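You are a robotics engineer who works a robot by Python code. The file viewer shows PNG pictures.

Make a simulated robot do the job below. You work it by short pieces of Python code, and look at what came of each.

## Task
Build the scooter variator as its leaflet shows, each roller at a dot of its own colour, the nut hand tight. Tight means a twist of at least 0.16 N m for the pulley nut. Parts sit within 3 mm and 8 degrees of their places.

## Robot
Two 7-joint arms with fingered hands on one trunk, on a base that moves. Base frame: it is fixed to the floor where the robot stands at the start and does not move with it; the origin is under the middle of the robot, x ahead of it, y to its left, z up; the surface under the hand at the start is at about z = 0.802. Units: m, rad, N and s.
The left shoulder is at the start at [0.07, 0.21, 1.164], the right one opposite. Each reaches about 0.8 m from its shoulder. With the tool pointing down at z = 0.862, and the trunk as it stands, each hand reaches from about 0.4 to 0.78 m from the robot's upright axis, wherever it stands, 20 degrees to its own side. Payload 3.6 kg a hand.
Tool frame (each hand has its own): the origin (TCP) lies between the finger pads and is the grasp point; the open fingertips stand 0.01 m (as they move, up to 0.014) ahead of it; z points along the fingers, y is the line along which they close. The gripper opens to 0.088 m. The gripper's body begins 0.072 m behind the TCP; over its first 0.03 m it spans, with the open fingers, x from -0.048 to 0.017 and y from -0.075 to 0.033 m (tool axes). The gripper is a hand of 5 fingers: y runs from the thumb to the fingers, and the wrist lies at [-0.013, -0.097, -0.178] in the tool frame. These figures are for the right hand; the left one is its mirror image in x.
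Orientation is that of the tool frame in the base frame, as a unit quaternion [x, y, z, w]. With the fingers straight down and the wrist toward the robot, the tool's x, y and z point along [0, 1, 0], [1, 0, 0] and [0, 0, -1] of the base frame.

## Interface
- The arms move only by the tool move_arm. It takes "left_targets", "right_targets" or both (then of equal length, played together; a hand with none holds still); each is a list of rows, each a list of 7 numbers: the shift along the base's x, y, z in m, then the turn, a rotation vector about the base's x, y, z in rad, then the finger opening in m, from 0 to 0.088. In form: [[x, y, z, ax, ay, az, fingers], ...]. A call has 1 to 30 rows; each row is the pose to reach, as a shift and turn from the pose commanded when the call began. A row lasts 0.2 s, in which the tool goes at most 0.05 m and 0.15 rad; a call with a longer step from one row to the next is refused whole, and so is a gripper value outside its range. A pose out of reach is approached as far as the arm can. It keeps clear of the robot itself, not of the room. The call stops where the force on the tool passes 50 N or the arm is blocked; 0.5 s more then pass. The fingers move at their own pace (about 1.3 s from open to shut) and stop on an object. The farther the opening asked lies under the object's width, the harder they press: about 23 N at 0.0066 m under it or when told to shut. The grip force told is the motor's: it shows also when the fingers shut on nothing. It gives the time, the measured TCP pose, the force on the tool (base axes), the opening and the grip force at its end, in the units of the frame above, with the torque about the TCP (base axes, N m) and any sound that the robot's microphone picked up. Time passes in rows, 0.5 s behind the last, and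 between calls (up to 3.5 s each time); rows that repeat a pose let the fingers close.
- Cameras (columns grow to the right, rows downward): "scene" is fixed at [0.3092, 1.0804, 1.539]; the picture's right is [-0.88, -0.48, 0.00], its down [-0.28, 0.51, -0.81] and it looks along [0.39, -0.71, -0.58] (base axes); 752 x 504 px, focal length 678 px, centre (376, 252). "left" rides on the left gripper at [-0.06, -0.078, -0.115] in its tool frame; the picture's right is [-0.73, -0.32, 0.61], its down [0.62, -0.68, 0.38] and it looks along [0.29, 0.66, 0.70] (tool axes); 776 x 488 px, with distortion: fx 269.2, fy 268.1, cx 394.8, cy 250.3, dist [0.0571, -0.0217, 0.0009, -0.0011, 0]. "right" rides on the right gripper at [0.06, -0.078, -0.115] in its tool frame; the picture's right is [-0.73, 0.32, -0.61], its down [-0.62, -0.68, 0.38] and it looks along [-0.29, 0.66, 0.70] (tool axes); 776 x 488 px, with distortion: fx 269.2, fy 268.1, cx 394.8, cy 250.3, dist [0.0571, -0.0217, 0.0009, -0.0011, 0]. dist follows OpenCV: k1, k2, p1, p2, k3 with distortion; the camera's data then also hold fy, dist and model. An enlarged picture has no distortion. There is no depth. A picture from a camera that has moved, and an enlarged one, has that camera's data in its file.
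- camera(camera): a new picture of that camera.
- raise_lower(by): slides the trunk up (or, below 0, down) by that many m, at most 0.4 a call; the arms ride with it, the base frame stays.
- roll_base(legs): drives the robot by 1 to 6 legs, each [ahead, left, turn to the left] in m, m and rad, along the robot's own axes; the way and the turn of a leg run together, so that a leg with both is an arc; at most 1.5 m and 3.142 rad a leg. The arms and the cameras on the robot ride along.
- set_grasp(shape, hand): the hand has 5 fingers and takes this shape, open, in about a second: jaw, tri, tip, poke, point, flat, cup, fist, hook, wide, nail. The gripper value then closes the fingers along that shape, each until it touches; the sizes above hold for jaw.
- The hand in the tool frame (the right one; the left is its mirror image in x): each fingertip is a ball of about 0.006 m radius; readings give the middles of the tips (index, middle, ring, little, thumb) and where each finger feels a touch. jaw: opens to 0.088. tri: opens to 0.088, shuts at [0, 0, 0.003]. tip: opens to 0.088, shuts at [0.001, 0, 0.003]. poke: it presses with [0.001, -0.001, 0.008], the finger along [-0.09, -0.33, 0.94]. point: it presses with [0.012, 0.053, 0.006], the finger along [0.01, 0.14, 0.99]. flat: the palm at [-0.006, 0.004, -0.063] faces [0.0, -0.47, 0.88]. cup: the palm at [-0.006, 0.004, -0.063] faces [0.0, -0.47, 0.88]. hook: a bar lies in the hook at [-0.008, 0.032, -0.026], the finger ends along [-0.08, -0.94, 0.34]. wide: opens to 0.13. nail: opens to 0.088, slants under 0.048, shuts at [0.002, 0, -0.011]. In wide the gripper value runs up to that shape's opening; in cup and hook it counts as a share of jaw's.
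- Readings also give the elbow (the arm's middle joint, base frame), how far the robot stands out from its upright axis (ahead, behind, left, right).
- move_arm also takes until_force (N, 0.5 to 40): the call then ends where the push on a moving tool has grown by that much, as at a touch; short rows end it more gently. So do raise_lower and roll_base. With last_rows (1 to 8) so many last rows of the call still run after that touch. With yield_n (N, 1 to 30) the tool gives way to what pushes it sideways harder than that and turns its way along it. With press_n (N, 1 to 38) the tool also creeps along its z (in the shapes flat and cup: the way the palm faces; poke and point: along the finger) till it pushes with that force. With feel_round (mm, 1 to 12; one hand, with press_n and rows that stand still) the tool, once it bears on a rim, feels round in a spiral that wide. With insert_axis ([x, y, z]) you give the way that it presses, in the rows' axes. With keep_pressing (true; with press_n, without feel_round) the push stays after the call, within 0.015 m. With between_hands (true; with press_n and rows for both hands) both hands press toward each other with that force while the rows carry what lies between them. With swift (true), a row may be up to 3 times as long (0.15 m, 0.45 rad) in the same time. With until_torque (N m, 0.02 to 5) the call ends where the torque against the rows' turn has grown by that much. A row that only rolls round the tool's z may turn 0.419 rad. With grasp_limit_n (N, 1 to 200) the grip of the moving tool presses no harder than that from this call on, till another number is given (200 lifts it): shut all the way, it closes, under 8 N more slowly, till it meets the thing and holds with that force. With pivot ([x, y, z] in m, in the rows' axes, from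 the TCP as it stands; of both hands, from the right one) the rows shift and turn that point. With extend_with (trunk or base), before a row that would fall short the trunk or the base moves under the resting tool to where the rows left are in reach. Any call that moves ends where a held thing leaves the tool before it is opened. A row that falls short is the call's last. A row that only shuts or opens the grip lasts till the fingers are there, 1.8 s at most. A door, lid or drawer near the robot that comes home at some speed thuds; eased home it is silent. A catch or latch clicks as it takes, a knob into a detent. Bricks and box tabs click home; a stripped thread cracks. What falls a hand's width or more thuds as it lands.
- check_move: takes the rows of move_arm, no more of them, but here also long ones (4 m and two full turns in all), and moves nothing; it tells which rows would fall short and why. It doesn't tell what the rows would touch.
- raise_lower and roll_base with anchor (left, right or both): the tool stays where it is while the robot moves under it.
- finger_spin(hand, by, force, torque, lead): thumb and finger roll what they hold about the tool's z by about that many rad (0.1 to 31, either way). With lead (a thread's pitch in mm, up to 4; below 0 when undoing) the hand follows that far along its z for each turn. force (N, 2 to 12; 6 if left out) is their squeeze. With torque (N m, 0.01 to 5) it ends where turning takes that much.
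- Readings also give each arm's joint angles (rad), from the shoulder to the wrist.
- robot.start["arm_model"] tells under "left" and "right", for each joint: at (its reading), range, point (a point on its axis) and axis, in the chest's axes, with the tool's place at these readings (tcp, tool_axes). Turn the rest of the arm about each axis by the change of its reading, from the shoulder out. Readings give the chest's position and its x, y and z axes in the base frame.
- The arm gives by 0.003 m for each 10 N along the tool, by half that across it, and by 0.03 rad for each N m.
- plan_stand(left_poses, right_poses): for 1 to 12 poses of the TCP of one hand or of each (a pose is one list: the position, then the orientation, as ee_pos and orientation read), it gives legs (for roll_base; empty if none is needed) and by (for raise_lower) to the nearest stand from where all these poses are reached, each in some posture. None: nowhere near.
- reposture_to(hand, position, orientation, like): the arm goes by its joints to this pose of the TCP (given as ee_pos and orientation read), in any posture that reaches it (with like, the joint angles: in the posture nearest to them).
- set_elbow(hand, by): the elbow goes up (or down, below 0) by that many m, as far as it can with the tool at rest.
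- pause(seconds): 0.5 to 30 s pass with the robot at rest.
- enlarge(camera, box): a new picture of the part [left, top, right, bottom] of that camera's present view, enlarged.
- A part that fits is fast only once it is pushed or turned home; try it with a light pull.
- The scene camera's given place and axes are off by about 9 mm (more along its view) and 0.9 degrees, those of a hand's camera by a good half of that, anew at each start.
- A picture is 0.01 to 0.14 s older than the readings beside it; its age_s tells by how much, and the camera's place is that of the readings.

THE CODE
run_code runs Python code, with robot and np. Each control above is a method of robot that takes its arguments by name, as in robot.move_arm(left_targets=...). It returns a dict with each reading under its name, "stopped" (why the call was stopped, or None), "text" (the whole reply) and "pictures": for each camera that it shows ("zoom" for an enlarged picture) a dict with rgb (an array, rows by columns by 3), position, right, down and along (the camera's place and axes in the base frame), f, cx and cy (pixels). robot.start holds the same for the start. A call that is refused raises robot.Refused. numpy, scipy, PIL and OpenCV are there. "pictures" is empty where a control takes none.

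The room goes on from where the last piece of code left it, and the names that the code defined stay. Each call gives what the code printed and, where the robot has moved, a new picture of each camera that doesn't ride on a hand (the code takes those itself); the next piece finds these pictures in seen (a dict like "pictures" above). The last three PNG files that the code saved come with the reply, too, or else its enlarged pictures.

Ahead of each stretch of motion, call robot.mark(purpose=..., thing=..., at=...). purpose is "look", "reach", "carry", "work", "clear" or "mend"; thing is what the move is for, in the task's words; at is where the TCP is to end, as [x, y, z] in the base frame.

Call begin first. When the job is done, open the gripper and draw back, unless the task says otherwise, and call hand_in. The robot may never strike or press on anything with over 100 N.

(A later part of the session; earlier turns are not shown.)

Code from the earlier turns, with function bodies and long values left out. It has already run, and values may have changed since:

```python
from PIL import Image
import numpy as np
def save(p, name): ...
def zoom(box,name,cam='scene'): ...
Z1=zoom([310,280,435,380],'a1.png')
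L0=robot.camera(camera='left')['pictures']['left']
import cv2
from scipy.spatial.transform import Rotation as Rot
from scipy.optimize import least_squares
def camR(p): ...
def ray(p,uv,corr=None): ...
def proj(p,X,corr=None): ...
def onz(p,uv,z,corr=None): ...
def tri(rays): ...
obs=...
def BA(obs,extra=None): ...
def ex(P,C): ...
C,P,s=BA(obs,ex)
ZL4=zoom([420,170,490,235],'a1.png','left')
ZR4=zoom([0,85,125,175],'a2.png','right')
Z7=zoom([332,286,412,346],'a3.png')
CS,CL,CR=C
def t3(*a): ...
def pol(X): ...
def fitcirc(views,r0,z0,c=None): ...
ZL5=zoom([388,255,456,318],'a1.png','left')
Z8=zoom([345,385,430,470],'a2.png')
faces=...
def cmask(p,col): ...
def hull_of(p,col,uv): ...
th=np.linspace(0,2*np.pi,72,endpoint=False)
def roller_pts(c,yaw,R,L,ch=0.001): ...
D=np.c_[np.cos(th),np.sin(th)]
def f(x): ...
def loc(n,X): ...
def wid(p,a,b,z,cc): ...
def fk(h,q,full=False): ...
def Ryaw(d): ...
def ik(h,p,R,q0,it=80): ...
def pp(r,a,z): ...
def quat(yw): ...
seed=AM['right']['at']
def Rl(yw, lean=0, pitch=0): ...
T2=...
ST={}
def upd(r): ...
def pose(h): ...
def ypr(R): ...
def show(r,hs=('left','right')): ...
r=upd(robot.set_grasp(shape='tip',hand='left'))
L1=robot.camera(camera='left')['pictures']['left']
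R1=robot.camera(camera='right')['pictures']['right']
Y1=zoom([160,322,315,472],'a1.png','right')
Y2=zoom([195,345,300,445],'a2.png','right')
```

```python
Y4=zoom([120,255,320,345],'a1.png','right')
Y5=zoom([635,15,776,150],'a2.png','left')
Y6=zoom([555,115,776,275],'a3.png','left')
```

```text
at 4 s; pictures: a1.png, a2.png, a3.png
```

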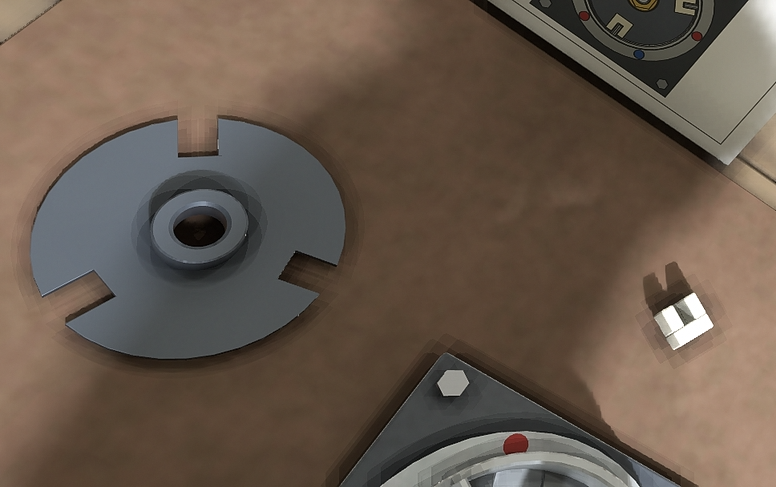

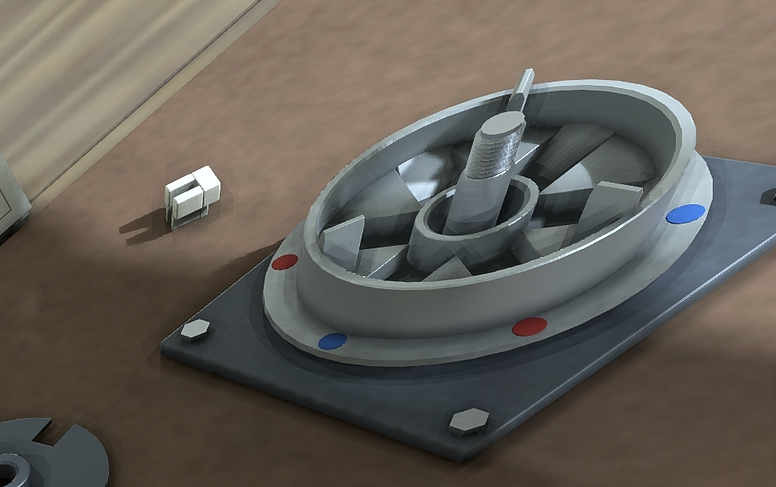

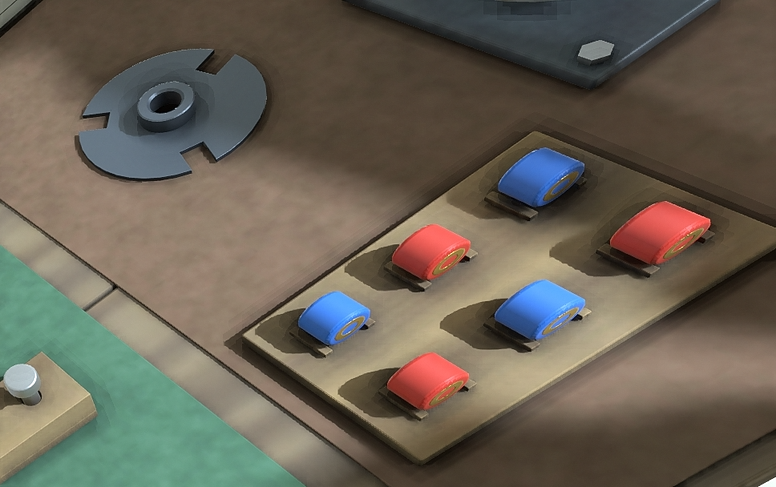

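```python
OB=[]  # (name, cam, station, pic, uv)
def add(cam,st,p,d):
    for k,uv in d.items(): OB.append((k,cam,st,p,np.array(uv,float)))
for k,v in obs.items():
    for c,p,uv in v: add(c,{'s':'s','l':'l0','r':'r0'}[c],p,{k:uv})
for k,(a,b) in faces.items(): add('s','s',Z8,{'f'+k:a}); add('l','l0',ZL5,{'f'+k:b})
add('r','r1',Y1,{'bA':(383.5,46.5),'bB':(175.5,321.5),'bC':(447.5,438.5),'bD':(595,165.5),'dR0':(435,96.5),'dB1':(302.5,171.5),'dR1':(278.5,326),'dB2':(405.5,384),'shaft':(453.5,228)})
add('r','r1',Y4,{'plate':(200,224.5)})
add('s','s',Z1,{'dR0':(205,236)})
add('l','l1',Y5,{'bA':(195,327),'bB':(469,419),'dR0':(285,262),'dB1':(332.5,341),'dR1':(529,326.5),'dB2':(685.5,214),'shaft':(502.5,123.5)})
add('l','l1',Y6,{'plate':(166,99.5),'trayc2':(533,131),'trayc3':(243,337),'trayc4':(420,455)})
STN={}
def solve(verbose=True,sp=0.0004,sr=0.001):
    global CAM,STN,P
    names=sorted({o[0] for o in OB if sum(1 for q in OB if q[0]==o[0])>1}); ob=[o for o in OB if o[0] in names]
    sts=sorted({o[2] for o in ob if o[2]!='s'}); ci={'s':0,'l':1,'r':2}
    X0=np.array([P[k] if k in P else tri([ray(o[3],o[4],C[ci[o[1]]]) for o in ob if o[0]==k])[0] for k in names])
    sig=np.array([[.005,.005,.008,.009,.009,.009],[.003,.003,.004,.005,.005,.005],[.003,.003,.004,.005,.005,.005]])
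    ss=np.array([[sp*3]*3+[sr*1.5]*3 if s_ in('l0','r0') else [sp]*3+[sr]*3 for s_ in sts])
    groups={}
    for o in ob: groups.setdefault(id(o[3]),[]).append(o)
    G=[(g[0][3],ci[g[0][1]],sts.index(g[0][2]) if g[0][2]!='s' else -1,[names.index(o[0]) for o in g],np.array([o[4] for o in g])) for g in groups.values()]
    n1=18+6*len(sts)
    def f(x):
        Cc=x[:18].reshape(3,6);S=x[18:n1].reshape(-1,6);X=x[n1:].reshape(-1,3);res=[(Cc/sig).ravel(),(S/ss).ravel()]
        PP=dict(zip(names,X))
        for g in (['bA','bB','bC','bD'],['dB1','dR1','dB2','dR2','dR0'],['trayc1','trayc2','trayc3','trayc4'],['f'+k for k in faces]):
            z=np.array([PP[k][2] for k in g]); res.append((z-z.mean())/0.0002)
        for p,c,si,ix,uv in G: res.append((proj(p,X[ix],Cc[c]+(S[si] if si>=0 else 0))-uv).ravel()/0.8)
        return np.concatenate(res)
    x0=np.r_[np.array(C).ravel(),np.concatenate([STN.get(s_,np.zeros(6)) for s_ in sts]),X0.ravel()]
    s=least_squares(f,x0,x_scale=1e-3,loss='soft_l1',f_scale=2)
    C[:]=s.x[:18].reshape(3,6); STN=dict(zip(sts,s.x[18:n1].reshape(-1,6))); P.update(dict(zip(names,s.x[n1:].reshape(-1,3))))
    if verbose:
        print('cost',s.cost,'n',len(s.fun)-len(s.x)); print(C*1000)
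        for k in STN: print(k,np.round(STN[k]*1000,1))
        for o in ob:
            e=proj(o[3],P[o[0]],corr(o[1],o[2]))[0]-o[4]
            if np.abs(e).max()>2: print('  res',o[0],o[2],e)
def corr(cam,st=None): return C[{'s':0,'l':1,'r':2}[cam]]+STN.get(st,0)
solve()
for k in P: print(k,P[k])
```

```text
cost 60.74538560293827 n 96
[[-0.8687  0.1288  1.7515  3.9841  4.1977 -6.5491]
 [ 1.4573  3.8778 -4.0459 -2.8215  7.1081 -3.1458]
 [ 2.1169 -2.8644  3.728   2.0247 -1.2375  4.9987]]
l0 [-0.4  0.4  0.5 -0.6 -0.7 -1. ]
l1 [ 0.1  0.  -0.1  0.2  0.5  0.3]
r0 [ 0.5  0.1 -0.8 -0.3 -0.2 -0.2]
r1 [-0.  -0.1  0.1  0.2  0.   0.3]
  res trayc1 s [4.7727 0.5628]
  res trayc1 l0 [-3.255  -3.3102]
  res trayc3 l1 [-1.0629 -2.0004]
shaft [0.6955 0.3756 0.8776]
bA [0.7506 0.4327 0.814 ]
bB [0.6386 0.4308 0.814 ]
bC [0.6406 0.3186 0.8142]
bD [0.7527 0.3205 0.8142]
dB1 [0.6946 0.4283 0.8264]
dR1 [0.6496 0.4012 0.8264]
dB2 [0.6504 0.3485 0.8265]
dR2 [0.6965 0.3231 0.8264]
bush [0.5629 0.2657 0.8374]
nut [0.5712 0.1938 0.817 ]
plate [0.7526 0.5305 0.8154]
trayc1 [0.5404 0.4653 0.8092]
trayc2 [0.6257 0.4676 0.8093]
trayc3 [0.6232 0.6025 0.8095]
trayc4 [0.5399 0.6002 0.8094]
dR0 [0.7408 0.4028 0.8264]
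fB1 [0.5966 0.4891 0.8202]
fB2 [0.554  0.5339 0.8202]
fB3 [0.5954 0.5776 0.8201]
fR1 [0.5547 0.4902 0.8201]
fR2 [0.5961 0.5346 0.8203]
fR3 [0.5533 0.5782 0.8202]
at 4 s; pictures: none, as the robot has not moved
```

```python
def center():
    return np.mean([P['shaft'][:2],np.mean([P[k][:2] for k in('bA','bB','bC','bD')],0)],0)
c0=center(); print(c0,[pol(P[k]) for k in('dR0','dB1','dR1','dB2','dR2')])
def rect(p,cc,cen,z,half=0.05,n=800,grid=0.01):
    g=np.linspace(half,-half,n); Yy,Xx=np.meshgrid(g+cen[1],g+cen[0])   # up=+x, left=+y
    uv=proj(p,np.c_[Xx.ravel(),Yy.ravel(),np.full(n*n,z)],cc).reshape(n,n,2).astype(np.float32)
    im=cv2.remap(p['rgb'],uv[...,0],uv[...,1],cv2.INTER_CUBIC)
    return im,(lambda X:np.c_[(half-(np.atleast_2d(X)[:,1]-cen[1]))/(2*half)*(n-1),(half-(np.atleast_2d(X)[:,0]-cen[0]))/(2*half)*(n-1)])
def draw(im,uv,col=(0,255,0),closed=False):
    cv2.polylines(im,[np.round(np.array(uv)*16).astype(np.int32)],closed,col,1,cv2.LINE_AA,4)
def chan(a,r,t,z): a=np.radians(a); return np.array([c0[0]+r*np.cos(a)-t*np.sin(a),c0[1]+r*np.sin(a)+t*np.cos(a),z])
def circ(c,r,z): return np.c_[c[0]+r*np.cos(th),c[1]+r*np.sin(th),np.full(len(th),z)]
cr1=corr('r','r1');cl0=corr('l','l0');cr0=corr('r','r0');cs=corr('s');cl1=corr('l','l1')
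for n,a in {'tip120':[(Y2,(329,238),cr1),(ZL4,(338,288),cl0),(ZR4,(312,238),cr0),(Z7,(380,360),cs)],
 'tip240':[(Y2,(427,291),cr1),(ZL4,(421,217),cl0),(ZR4,(444,328),cr0)],
 'c102':[(Y2,(243,195),cr1),(ZR4,(181,150),cr0)],
 'c80':[(Y2,(282,130),cr1),(ZL4,(239,315),cl0),(ZR4,(259,124),cr0)],
 'c20':[(Y2,(449,64),cr1),(ZR4,(523,160),cr0),(ZL4,(259,191),cl0)],
 'c342':[(Y2,(534,113),cr1),(ZR4,(636,244),cr0),(Z7,(224,184),cs)],
 'rib180in':[(Y2,(338,371),cr1),(Z7,(541,251),cs),(ZR4,(224,254),cr0)],
 'rib300in':[(Y2,(555,214),cr1),(ZR4,(594,258),cr0)],
 'rib300out':[(Y2,(597,211),cr1),(ZR4,(656,276),cr0)],
 }.items():
    X,e=t3(*a); print(n,pol(X),e)
im,m=rect(Y2,cr1,c0,0.8365)
for a in range(31,360,60):
    for t in(-.0085,.0085): draw(im,m(np.array([chan(a,.02,t,0),chan(a,.03,t,0)])))
Image.fromarray(im).save('a1.png')
```

```text
[0.6955 0.3756] ['r=52.7 ang=31.0 z=0.8264', 'r=52.7 ang=91.0 z=0.8264', 'r=52.6 ang=151.0 z=0.8264', 'r=52.7 ang=-149.1 z=0.8265', 'r=52.5 ang=-88.9 z=0.8264']
tip120 r=17.3 ang=119.8 z=0.8358 [0.3 0.4 0.2 0.4]
tip240 r=16.8 ang=-120.3 z=0.8356 [0.4 0.6 0.3]
c102 r=41.3 ang=103.3 z=0.8387 [0.6 0.6]
c80 r=42.4 ang=80.5 z=0.8372 [0.5 0.3 0.4]
c20 r=43.4 ang=20.8 z=0.8369 [0.6 0.2 0.6]
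c342 r=42.9 ang=-18.7 z=0.8369 [0.1 0.3 0.2]
rib180in r=33.6 ang=-179.0 z=0.8613 [0.3 0.1 0.3]
rib300in r=33.3 ang=-58.5 z=0.8605 [0.1 0.1]
rib300out r=44.5 ang=-59.1 z=0.8613 [0.2 0.2]
at 4 s; pictures: a1.png
```

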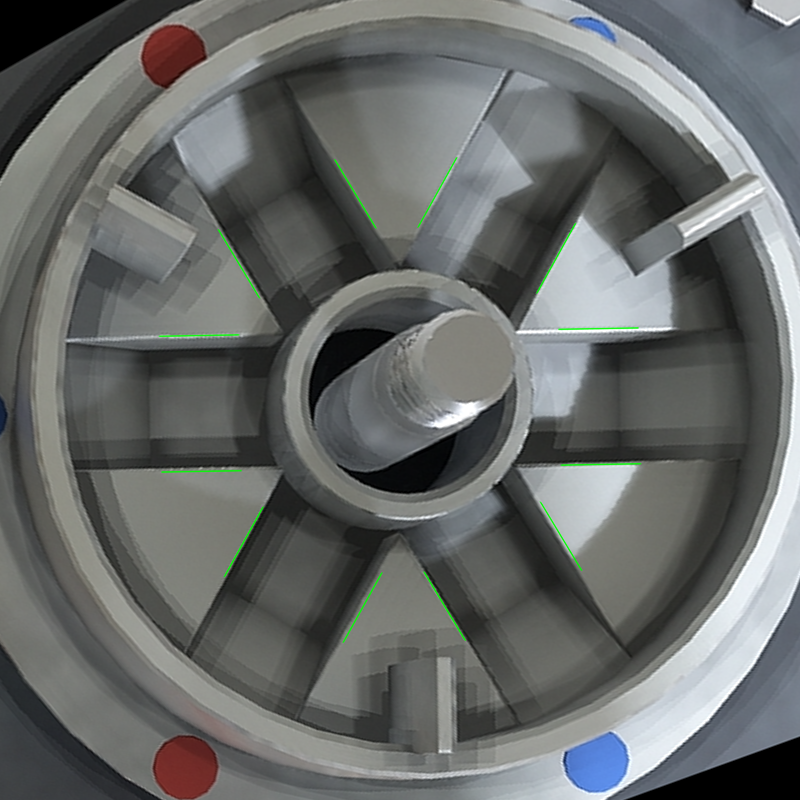

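```python
from scipy.spatial.transform import Slerp
def path_rows(h,wps,vmax=0.04,wmax=0.125,n=None,blend=0.03,gap0=None):
    """wps: list of (pos,R or None,gap or None); smooth eased rows from the present pose"""
    p0,R0_=pose(h); g0=GAP[h] if gap0 is None else gap0
    Ps=[p0];Rs=[R0_];Gs=[g0]
    for p,R,g in wps: Ps.append(np.array(p,float));Rs.append(Rs[-1] if R is None else R);Gs.append(Gs[-1] if g is None else g)
    V=np.array([np.r_[p-p0,Rot.from_matrix(R@R0_.T).as_rotvec(),g] for p,R,g in zip(Ps,Rs,Gs)])
    pts=[V[0]]
    for i in range(1,len(V)-1):
        la=np.linalg.norm(V[i,:3]-V[i-1,:3]);lb=np.linalg.norm(V[i+1,:3]-V[i,:3])
        a=V[i]+(V[i-1]-V[i])*min(.5,blend/max(la,1e-6));b=V[i]+(V[i+1]-V[i])*min(.5,blend/max(lb,1e-6))
        for t in np.linspace(0,1,12): pts.append((1-t)**2*a+2*t*(1-t)*V[i]+t*t*b)
    pts.append(V[-1]);pts=np.array(pts);d=np.diff(pts,axis=0)
    cost=np.r_[0,np.cumsum(np.maximum(np.maximum(np.linalg.norm(d[:,:3],axis=1)/vmax,np.linalg.norm(d[:,3:6],axis=1)/wmax),1e-6))]
    if n is None: n=int(min(30,max(2,np.ceil(cost[-1]+2))))
    k=np.arange(n)+.5; w=np.minimum(1,np.minimum(k/2,(n-k)/2.5)); s_=np.cumsum(w)/w.sum()*cost[-1]
    return np.array([np.interp(s_,cost,pts[:,j]) for j in range(7)]).T
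GAP={'left':0.088,'right':0.088}
def go(left=None,right=None,vmax=0.04,wmax=0.125,blend=0.03,n=None,hold=0,check=False,quiet=False,**kw):
    W={h:w for h,w in(('left',left),('right',right)) if w}
    if n is None: n=max(len(path_rows(h,w,vmax,wmax,None,blend)) for h,w in W.items())
    A={h+'_targets':path_rows(h,w,vmax,wmax,n,blend) for h,w in W.items()}
    A={k:np.vstack([v]+[v[-1:]]*hold).tolist() for k,v in A.items()}
    if check: return print(robot.check_move(**A)['text'])
    r=upd(robot.move_arm(**A,**kw))
    for h in W: GAP[h]=A[h+'_targets'][-1][6]
    if not quiet: show(r,list(W))
    return r
def grip(h,g,nrows=1,**kw):
    r=upd(robot.move_arm(**{h+'_targets':[[0,0,0,0,0,0,g]]*nrows},**kw)); GAP[h]=g; show(r,[h]); print('  tips',ST[h+'_fingertips']); return r
ch=np.array([.15,.383,1.164])
WL=np.array([.56,.74,.95])
qw,e,m,el=ik('left',WL-ch,Ryaw(-45),seed,150); print(qw,e,m,el+ch)
qn=np.array(ST['left_joint angles'])
for t in np.linspace(0,1,7):
    P_,T,pts,_=fk('left',qn+(qw-qn)*t,True); print(P_+ch,pts[3]+ch,T[:,2])
go(left=[(WL,Ryaw(-45),0.03)],check=True)
go(right=[([.563,.2657,.90],Ryaw(30),0.04)],check=True)
```

```text
[ 1.0991  1.6558 -1.2517  2.0358  1.8579 -0.8381 -0.5398] 4.015270919164171e-16 0.4774523791986969 [0.2232 0.8995 1.1725]
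[0.5224 0.8054 1.1542] [0.1398 0.8636 1.2865] [ 0.0019  0.0011 -1.    ]
[0.5287 0.8074 1.1195] [0.1484 0.8747 1.2644] [-0.0123 -0.0136 -0.9998]
[0.5357 0.8035 1.0842] [0.1593 0.8838 1.243 ] [-0.0219 -0.0218 -0.9995]
[0.5429 0.794  1.0489] [0.1726 0.8907 1.2228] [-0.0263 -0.0238 -0.9994]
[0.5497 0.7796 1.0145] [0.1878 0.8957 1.2041] [-0.0245 -0.0202 -0.9995]
[0.5556 0.7613 0.9814] [0.2048 0.8986 1.1872] [-0.0159 -0.0119 -0.9998]
[0.56 0.74 0.95] [0.2232 0.8995 1.1725] [ 0.  0. -1.]
every row is in reach
left fingertips at the last pose, as now bent (base frame): [[0.593, 0.703, 0.948], [0.562, 0.746, 0.986], [0.569, 0.758, 0.994], [0.575, 0.766, 0.997], [0.523, 0.774, 0.949]]
every row is in reach
right fingertips at the last pose, as now bent (base frame): [[0.603, 0.289, 0.899], [0.562, 0.257, 0.941], [0.566, 0.243, 0.947], [0.57, 0.234, 0.953], [0.518, 0.24, 0.9]]
at 4 s; pictures: scene
```

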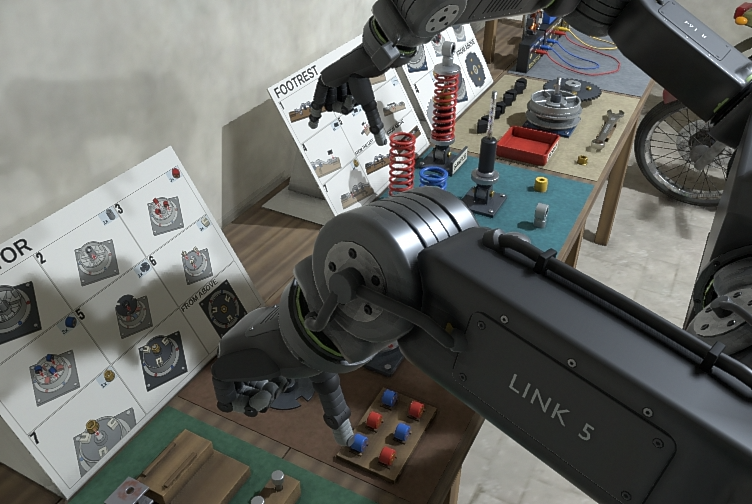

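```python
robot.mark(purpose='reach',thing='bush',at=[0.563,0.2657,0.834])
b=P['bush']
r=go(left=[(WL,Ryaw(-45),0.026)],right=[([b[0],b[1],.92],Ryaw(30),0.04),([b[0],b[1],.865],None,None)])
print(ST['right_fingertips'],ST['left_fingertips'],ST['chest position'])
L2=robot.camera(camera='left')['pictures']['left']; save(L2,'a1.png')
R2=robot.camera(camera='right')['pictures']['right']; save(R2,'a2.png')
print(r['pictures'].keys())
```

```text
t 8.0 stopped None
left [0.5605 0.7378 0.9508] [-45.08   0.04  -0.11] F [0.0, 0.6, -0.6] T [-0.03, -0.03, -0.03] gap 0.0249 grip 0.1 q [ 0.71  1.7  -0.89  2.06  1.9  -0.79 -0.55]
right [0.5605 0.2653 0.866 ] [30.    0.26 -0.02] F [0.1, -0.7, -0.2] T [0.02, 0.01, 0.01] gap 0.0388 grip 0.2 q [ 1.72  0.89 -2.2   2.34  0.55 -0.87  1.36]
  > left joints allow a turn about the tool's z of: [0.873, -1.222]
  > right joints allow a turn about the tool's z of: [1.92, -0.524]
[[-0.0003, 0.0261, 0.0026], [-0.0073, -0.0029, -0.0397], [-0.0211, -0.006, -0.0459], [-0.0295, -0.0067, -0.0521], [0.0002, -0.0265, 0.0031]] [[-0.0003, 0.0191, 0.0024], [0.0064, -0.0026, -0.0389], [0.0214, -0.0064, -0.0461], [0.0309, -0.0068, -0.0515], [0.0, -0.0201, 0.0033]] [0.151, 0.3828, 1.1608]
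dict_keys([])
at 8 s; pictures: scene, a1.png, a2.png
```

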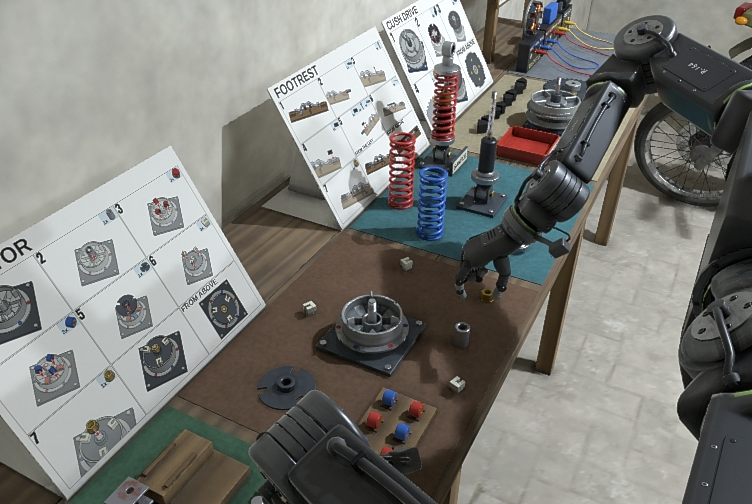

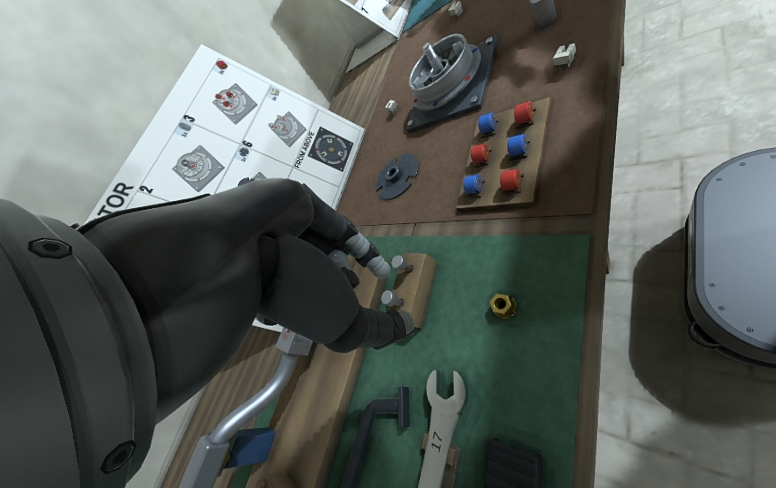

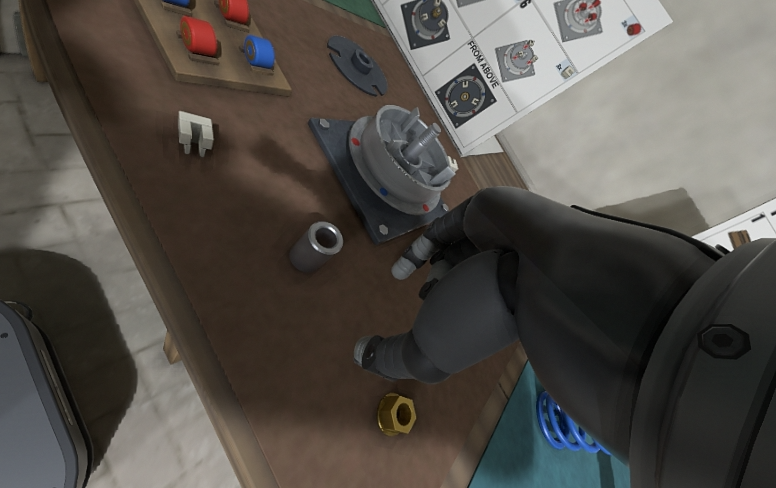

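```python
Y7=zoom([420,255,530,365],'a1.png')
Y8=zoom([270,205,370,285],'a2.png','right')
Y9=zoom([295,90,475,250],'a3.png','right')
S0=robot.start['pictures']['scene']
print(proj(Y7,P['bush'],cs),proj(Y7,P['nut'],cs))
```

```text
[[387.9056 242.3894]] [[433.4126 168.6221]]
at 8 s; pictures: a1.png, a2.png, a3.png
```

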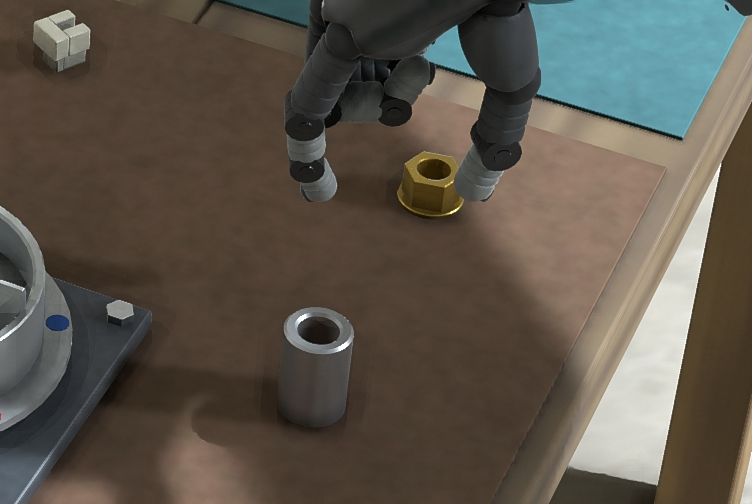

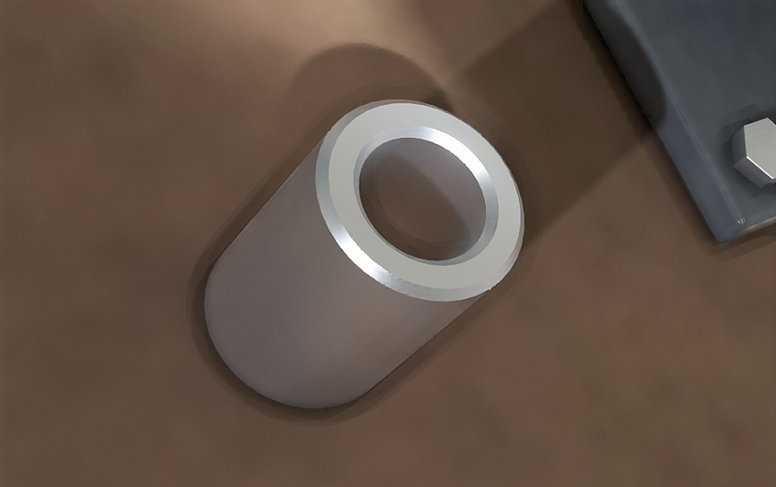

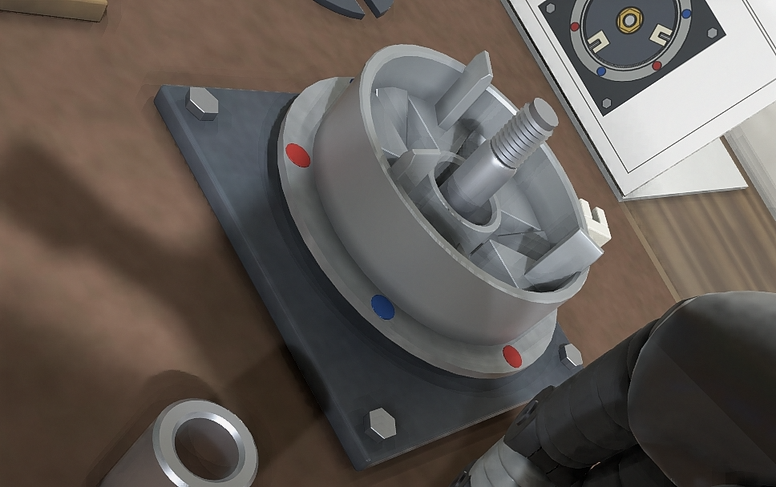

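```python
Y10=zoom([395,25,505,138],'a1.png','left')
Y11=zoom([360,385,440,445],'a2.png','right')
Y12=zoom([150,0,310,165],'a3.png','right')
```

```text
at 8 s; pictures: a1.png, a2.png, a3.png
```

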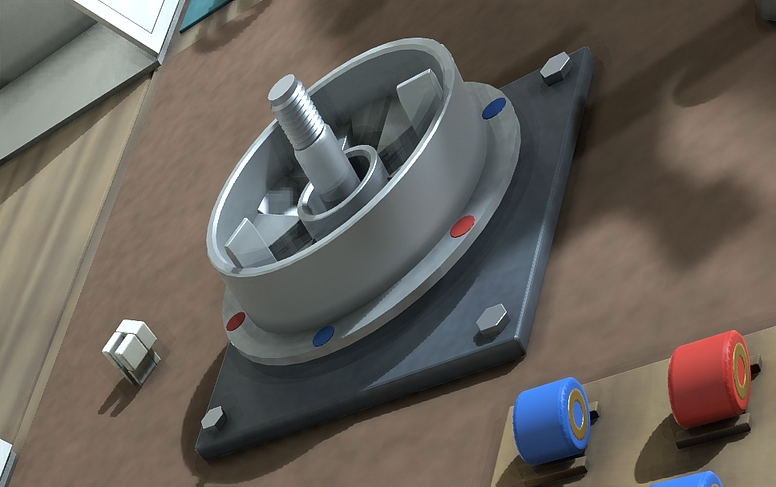

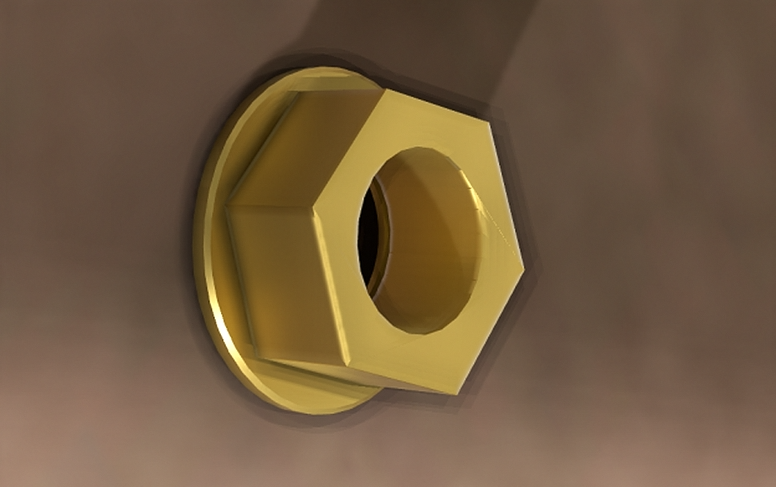

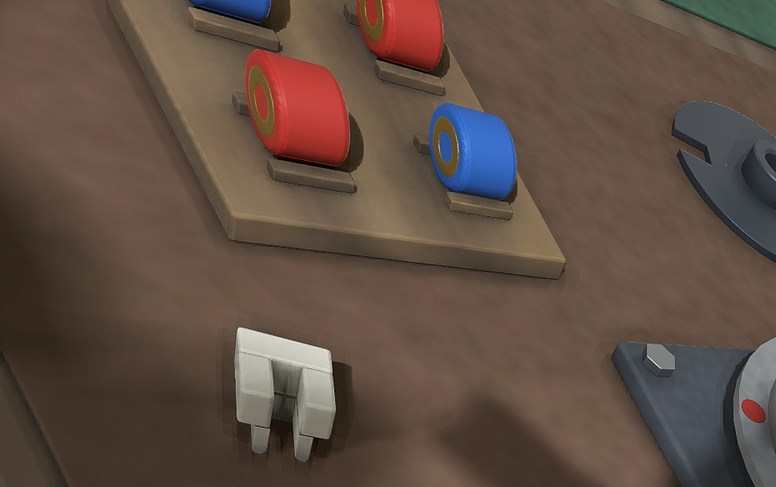

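```python
OB[:]=[o for o in OB if o[0]!='trayc1']
add('r','r2',Y9,{'bB':(203.5,100),'bC':(382.5,422.5),'bD':(573.5,355),'dR1':(298,155),'dB2':(382.5,307),'dR2':(512.5,356.5),'shaft':(545,111)})
add('r','r2',Y11,{'nut':(421,240)})
add('r','r2',Y12,{'fR1':(260.5,101),'fB1':(446,146)})
add('r','r2',Y8,{'bush2':(425,194)})
add('s','s',Y7,{'bush2':(318.5,327.5)})
add('l','l2',Y10,{'bA':(212,416),'bB':(491.5,317),'bC':(555,65),'dR0':(235.5,321.5),'dB1':(323,336.5),'dR1':(462,226.5),'dB2':(494,108.5),'shaft':(281.5,87.5),'fB1':(578,413),'fR1':(741.5,372)})
solve()
for k in ('shaft','bush','bush2','nut','plate','fR1','fB1','bA'): print(k,P[k])
def fitc(views,r0,z0,c):
    def f(x): return np.array([np.hypot(*(onz(p,uv,z0,k)[:2]-x[1:3]))-x[0] for p,k,pts in views for uv in pts])*1000
    s=least_squares(f,[r0]+list(c[:2]),x_scale=1e-3); return s.x,np.abs(s.fun).max()
cr2=corr('r','r2')
print('top flat outer',fitc([(Y8,cr2,[(329,175),(400,103),(522,220),(450,288),(360,252)])],.011,P['bush2'][2],P['bush2']))
print('hole',fitc([(Y8,cr2,[(360,190),(410,138),(486,212),(440,260)])],.007,P['bush2'][2]-.001,P['bush2']))
print('od',fitc([(Y8,cr2,[(315,178),(345,255),(445,301),(524,225)])],.012,P['bush2'][2]-.001,P['bush2']))
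p,R=pose('right')
for t_ in (ST['right_fingertips'][0],ST['right_fingertips'][4]): print(proj(Y7,p+R@np.array(t_),corr('s')))
```

```text
Traceback (most recent call last):
  File "code31", line 8, in <module>
    solve()
    ~~~~~^^
  File "code25", line 32, in solve
    s=least_squares(f,x0,x_scale=1e-3,loss='soft_l1',f_scale=2)
  File "code25", line 28, in f
    z=np.array([PP[k][2] for k in g]); res.append((z-z.mean())/0.0002)
                ~~^^^
KeyError: 'trayc1'
at 8 s; pictures: none, as the robot has not moved
```

```python
add('l','l0',ZL5,{'trayc1':(676,248)}); add('s','s',Z8,{'trayc1':(669,140)})
solve()
for k in ('shaft','bush','bush2','nut','plate','fR1','fB1','bA'): print(k,P[k])
def fitc(views,r0,z0,c):
    def f(x): return np.array([np.hypot(*(onz(p,uv,z0,k)[:2]-x[1:3]))-x[0] for p,k,pts in views for uv in pts])*1000
    s=least_squares(f,[r0]+list(c[:2]),x_scale=1e-3); return s.x,np.abs(s.fun).max()
cr2=corr('r','r2')
print('top flat outer',fitc([(Y8,cr2,[(329,175),(400,103),(522,220),(450,288),(360,252)])],.011,P['bush2'][2],P['bush2']))
print('hole',fitc([(Y8,cr2,[(360,190),(410,138),(486,212),(440,260)])],.007,P['bush2'][2]-.001,P['bush2']))
print('od',fitc([(Y8,cr2,[(315,178),(345,255),(445,301),(524,225)])],.012,P['bush2'][2]-.001,P['bush2']))
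p,R=pose('right')
for t_ in (ST['right_fingertips'][0],ST['right_fingertips'][4]): print(proj(Y7,p+R@np.array(t_),corr('s')))
```

```text
cost 77.368365861303 n 137
[[ 1.9229 -2.2463  2.9528  2.5666  2.1694 -7.3785]
 [ 2.5642  4.6604 -4.7363 -2.6656  6.6887 -5.5631]
 [ 1.3893 -2.9601  2.5585  2.6668 -0.7298  2.8593]]
l0 [-1.3 -0.3  1.  -0.4 -1.1 -0.4]
l1 [ 0.1 -0.1 -0.2  0.3  0.8 -0.1]
l2 [ 0.1  0.2  0.  -0.3 -0.1  0.1]
r0 [ 1.  -0.7 -1.   0.1  0.3  0.2]
r1 [ 0.1  0.1  0.2 -0.   0.5  0. ]
r2 [-0.2 -0.  -0.   0.1 -0.7 -0. ]
  res trayc3 l1 [-1.026  -2.3721]
  res trayc1 l0 [-2.5153 -2.2932]
  res trayc1 s [6.903 0.532]
shaft [0.6946 0.3759 0.8797]
bush [0.5625 0.2659 0.8391]
bush2 [0.5659 0.3196 0.8394]
nut [0.571  0.1943 0.8187]
plate [0.7514 0.5302 0.8171]
fR1 [0.5539 0.4896 0.8219]
fB1 [0.5958 0.4887 0.8221]
bA [0.7495 0.4326 0.8157]
top flat outer (array([0.0108, 0.5662, 0.3194]), np.float64(0.2150321291710267))
hole (array([0.0071, 0.5662, 0.3194]), np.float64(0.011613967585264243))
od (array([0.0118, 0.5661, 0.3195]), np.float64(0.10149954267377366))
[[324.8858 188.9943]]
[[476.9059 190.2313]]
at 8 s; pictures: none, as the robot has not moved
```

```python
Y13=zoom([445,262,517,310],'a1.png')
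Y14=zoom([340,240,460,385],'a2.png','right')
Y15=zoom([335,235,445,350],'a3.png','left')
for Y,h,cc,n in((Y13,'right',corr('s'),'a1.png'),(Y14,'right',corr('r','r2'),'a2.png'),(Y15,'left',corr('l','l2'),'a3.png')):
    im=Y['rgb'].copy(); p,R=pose(h)
    for t_ in (ST[h+'_fingertips'][0],ST[h+'_fingertips'][4]):
        X=p+R@np.array(t_); u=proj(Y,X,cc)[0]; rr=0.006*Y['f']/np.dot(X-Y['position'],Y['along']); print(u,rr)
        draw(im,u+rr*D,closed=True)
    Image.fromarray(im).save(n)
```

```text
[196.7748 358.9458] 39.58584685218575
[543.3077 361.7656] 39.54732841348252
[380.4603 111.0943] 32.76311075222156
[259.7057 381.2821] 41.2355616975111
[358.7378 143.0784] 42.18835703199651
[454.7112 376.481 ] 49.85081973652816
at 8 s; pictures: a1.png, a2.png, a3.png
```

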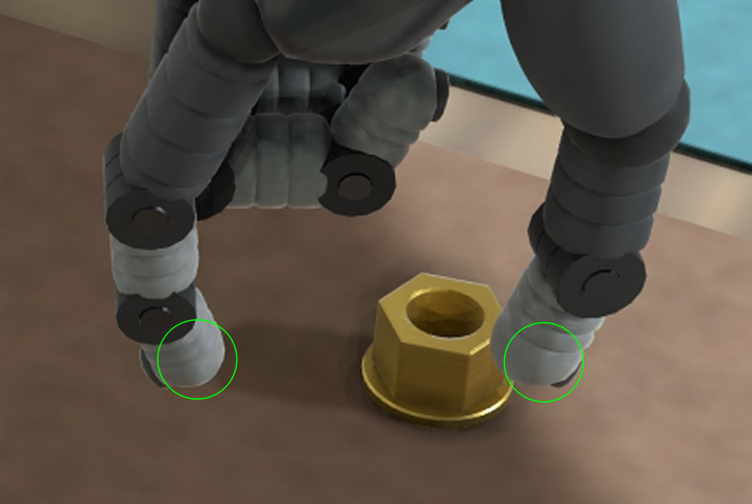

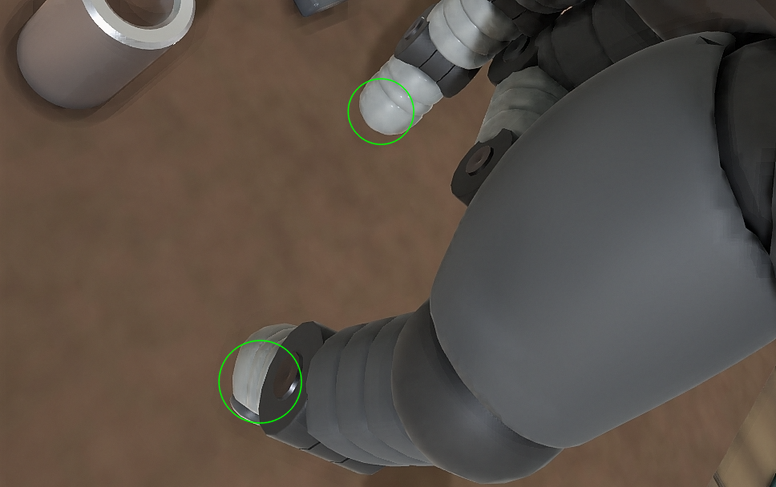

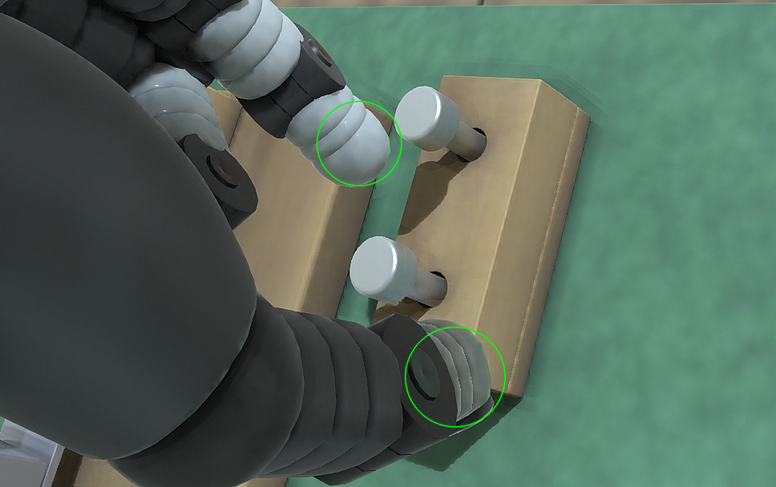

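```python
FT=[]
def addtips(cam,st,Y,h,ui,ut):
    p,R=pose(h)
    for t_,u in ((ST[h+'_fingertips'][0],ui),(ST[h+'_fingertips'][4],ut)):
        if u is not None: FT.append((cam,st,Y,p+R@np.array(t_),np.array(u,float)))
addtips('s','s',Y13,'right',(188,350),(535,348))
addtips('r','r2',Y14,'right',(388,106),(272,372))
addtips('l','l2',Y15,'left',(350,143),(445,368))
def solve(verbose=True,sp=0.0004,sr=0.001):
    global STN,P,c0
    names=sorted({o[0] for o in OB if sum(1 for q in OB if q[0]==o[0])>1}); ob=[o for o in OB if o[0] in names]
    sts=sorted({o[2] for o in ob if o[2]!='s'}); ci={'s':0,'l':1,'r':2}
    X0=np.array([P[k] if k in P else tri([ray(o[3],o[4],C[ci[o[1]]]) for o in ob if o[0]==k])[0] for k in names])
    sig=np.array([[.005,.005,.008,.009,.009,.009],[.003,.003,.004,.005,.005,.005],[.003,.003,.004,.005,.005,.005]])
    ss=np.array([[sp*3]*3+[sr*1.5]*3 if s_ in('l0','r0') else [sp]*3+[sr]*3 for s_ in sts])
    groups={}
    for o in ob: groups.setdefault(id(o[3]),[]).append(o)
    G=[(g[0][3],ci[g[0][1]],sts.index(g[0][2]) if g[0][2]!='s' else -1,[names.index(o[0]) for o in g],np.array([o[4] for o in g])) for g in groups.values()]
    n1=19+6*len(sts)
    def f(x):
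        Cc=x[:18].reshape(3,6);dz=x[18];S=x[19:n1].reshape(-1,6);X=x[n1:].reshape(-1,3);res=[(Cc/sig).ravel(),(S/ss).ravel(),[dz/0.001]]
        PP=dict(zip(names,X)); res.append([(PP['shaft'][2]-ZSH[0])/ZSH[1]])
        for g in (['bA','bB','bC','bD'],['dB1','dR1','dB2','dR2','dR0'],['trayc2','trayc3','trayc4'],['f'+k for k in faces]):
            z=np.array([PP[k][2] for k in g]); res.append((z-z.mean())/0.0002)
        for p,c,si,ix,uv in G: res.append((proj(p,X[ix],Cc[c]+(S[si] if si>=0 else 0))-uv).ravel()/0.8)
        for cam,st,Y,Xk,uv in FT:
            res.append((proj(Y,Xk+[0,0,dz],Cc[ci[cam]])[0]-uv)/Y['f']*np.dot(Xk-Y['position'],Y['along'])/0.0006)
        return np.concatenate(res)
    x0=np.r_[np.array(C).ravel(),0,np.concatenate([STN.get(s_,np.zeros(6)) for s_ in sts]),X0.ravel()]
    s=least_squares(f,x0,x_scale=1e-3,loss='soft_l1',f_scale=2)
    C[:]=s.x[:18].reshape(3,6); STN=dict(zip(sts,s.x[19:n1].reshape(-1,6))); P.update(dict(zip(names,s.x[n1:].reshape(-1,3))))
    c0=center()
    if verbose:
        print('cost',s.cost,'n',len(s.fun)-len(s.x),'dz',s.x[18],'c0',c0,'shaft',P['shaft']); print(np.round(C*1000,1))
        for k in STN: print(k,np.round(STN[k]*1000,1))
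        for o in ob:
            e=proj(o[3],P[o[0]],corr(o[1],o[2]))[0]-o[4]
            if np.abs(e).max()>2: print('  res',o[0],o[2],e)
ZSH=(0.877,0.001)
OB[:]=[o for o in OB if o[0]!='trayc1']
solve()
for k in ('shaft','bush2','nut','plate','fR1','fB1','bA'): print(k,P[k])
```

```text
cost 57.53954505525621 n 148 dz -0.00032271415383387754 c0 [0.6934 0.3757] shaft [0.6933 0.3758 0.8777]
[[ 2.5  0.7  3.9  3.5  2.8 -6.6]
 [ 4.1  5.6 -4.5 -2.6  6.5 -4.4]
 [-0.6 -1.7  2.8  2.4 -0.2  3. ]]
l0 [-1.2  0.2  0.7 -0.6 -1.3 -0.5]
l1 [ 0.  -0.1 -0.1  0.2  0.5 -0. ]
l2 [ 0.2  0.2  0.  -0.1  0.3  0.1]
r0 [ 1.5 -0.2 -1.   0.2  0.2  0. ]
r1 [ 0.3  0.2  0.2 -0.3  0.9 -0.2]
r2 [-0.3 -0.1 -0.   0.2 -0.9  0.3]
  res trayc2 l1 [ 2.0176 -0.0066]
  res trayc3 l1 [-1.098  -2.1557]
shaft [0.6933 0.3758 0.8777]
bush2 [0.5646 0.3196 0.8374]
nut [0.5697 0.1942 0.8166]
plate [0.7501 0.5301 0.8153]
fR1 [0.5527 0.4897 0.8199]
fB1 [0.5946 0.4888 0.8202]
bA [0.7483 0.4325 0.8138]
at 8 s; pictures: none, as the robot has not moved
```

```python
b=np.array([.5648,.3195,.834])
robot.mark(purpose='reach',thing='bush',at=b.tolist())
r=go(right=[([b[0],b[1],.862],Ryaw(30),0.038),(b,None,None)],vmax=0.02,blend=0.015)
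Y=zoom([425,290,505,360],'a1.png')
Yr=zoom([320,260,450,390],'a2.png','right')
```

```text
t 9.6 stopped None
right [0.5644 0.3182 0.833 ] [30.   -0.16 -0.04] F [0.9, 1.0, 1.1] T [-0.03, 0.01, 0.0] gap 0.0378 grip 0.1 q [ 1.56  0.68 -2.12  2.22  0.48 -0.95  1.47]
  > right joints allow a turn about the tool's z of: [1.92, -0.698]
at 10 s; pictures: scene, a1.png, a2.png
```

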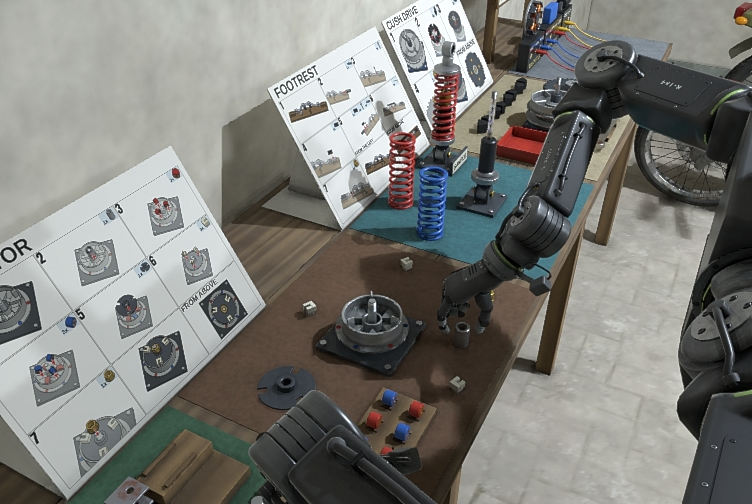

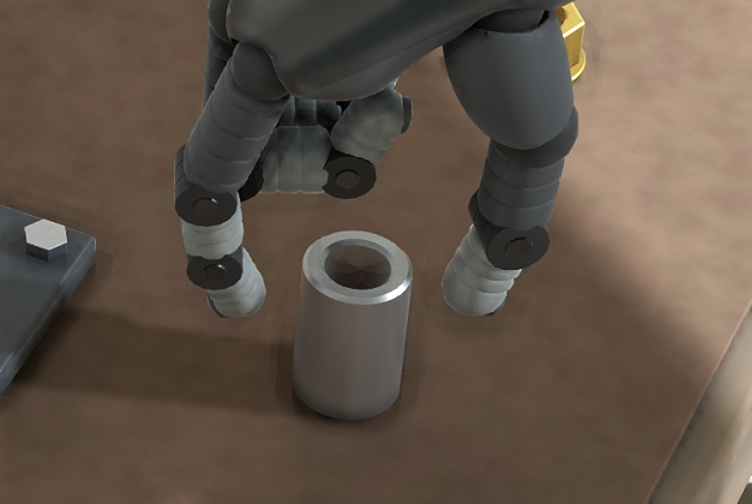

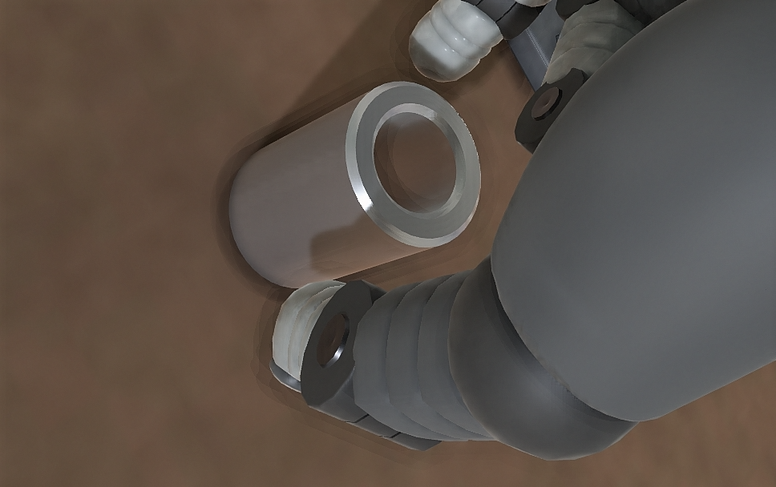

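```python
def tool(h,X): p,R=pose(h); return (np.array(X)-p)@R
X,e=t3((Yr,(418,160),corr('r')),(Y,(357.5,262.5),corr('s'))); print(X,e,tool('right',X)*1000, ST['right_fingertips'])
add('r','r3',Yr,{'bush2':(418,160)}); add('s','s',Y,{'bush2':(357.5,262.5)})
addtips('s','s',Y,'right',(238,290),(472,286)); addtips('r','r3',Yr,'right',(441,50),None)
```

```text
[0.564  0.3204 0.8374] [1. 1.] [ 2.0719  0.7152 -4.3753] [[-0.0008, 0.0251, 0.0039], [-0.0073, -0.0029, -0.0397], [-0.0211, -0.006, -0.0459], [-0.0295, -0.0067, -0.0521], [-0.0002, -0.0253, 0.0038]]
at 10 s; pictures: none, as the robot has not moved
```

```python
r=upd(robot.move_arm(right_targets=[[-.0004,.0018,.001,0,0,0,.032],[-.0004,.0018,.001,0,0,0,0.0]],grasp_limit_n=10)); GAP['right']=0.0; show(r,['right']); print(ST['right_fingertips'])
Y=zoom([425,290,505,360],'a1.png')
Yr=zoom([320,260,450,390],'a2.png','right')
```

```text
t 11.6 stopped None
right [0.5659 0.3212 0.8344] [30.   -0.16 -0.04] F [-1.0, -0.3, 1.0] T [-0.03, 0.01, 0.0] gap 0.0213 grip 4.5 q [ 1.56  0.68 -2.12  2.22  0.49 -0.95  1.47]
  > right_touch: [[0.0007, 0.0121, 0.0033], -, -, -, [-0.0015, -0.0107, 0.0024]]
  > right joints allow a turn about the tool's z of: [1.92, -0.698]
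[[0.0007, 0.0147, 0.0033], [-0.0063, -0.0036, -0.0451], [-0.0222, -0.0067, -0.0508], [-0.0303, -0.0073, -0.0547], [-0.0009, -0.0148, 0.0022]]
at 12 s; pictures: scene, a1.png, a2.png
```

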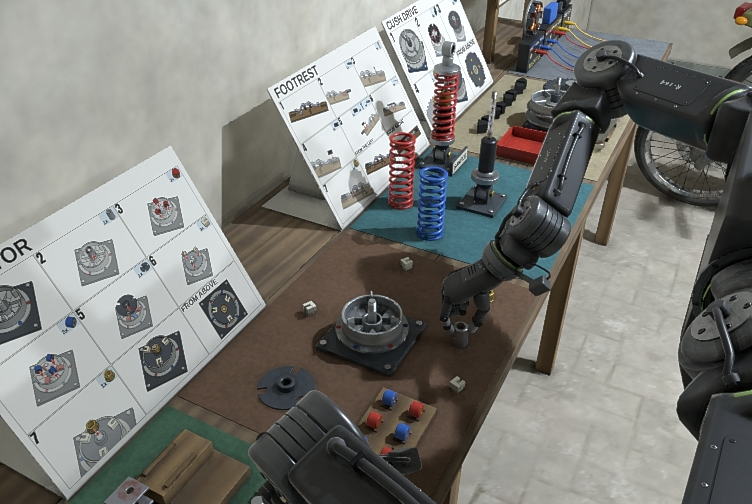

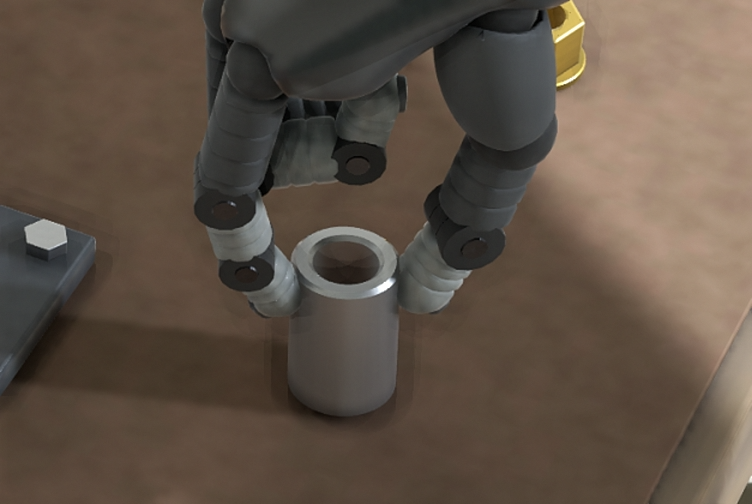

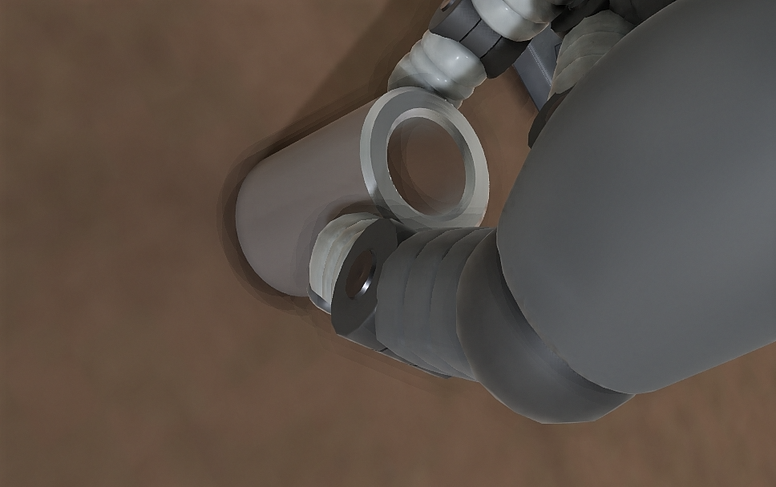

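```python
robot.mark(purpose='carry',thing='bush',at=[c0[0],c0[1],0.853])
p,R=pose('right')
r=go(right=[([p[0],p[1],.925],None,None),([c0[0],c0[1],.925],None,None),([c0[0],c0[1],.916],None,None)],vmax=0.03,blend=0.04)
print(ST['right_fingertips'])
Y=zoom([330,245,420,335],'a1.png')
Yr=zoom([260,260,450,400],'a2.png','right')
Yl=zoom([380,0,500,110],'a3.png','left')
```

```text
t 14.1 stopped None
right [0.6928 0.3748 0.9165] [30.   -0.31 -0.08] F [0.4, 0.1, -0.9] T [0.02, 0.0, -0.04] gap 0.0197 grip 9.6 q [ 1.76  0.44 -2.02  1.77  1.06 -0.77  1.1 ]
  > right_touch: [[0.0005, 0.0113, 0.0025], -, -, -, [-0.0005, -0.0121, 0.003]]
  > right joints allow a turn about the tool's z of: [1.92, -0.349]
[[0.0012, 0.014, 0.0026], [-0.0067, -0.0026, -0.0495], [-0.0216, -0.0032, -0.0548], [-0.0317, -0.0049, -0.059], [0.0016, -0.0162, 0.0017]]
at 14 s; pictures: scene, a1.png, a2.png, a3.png
```

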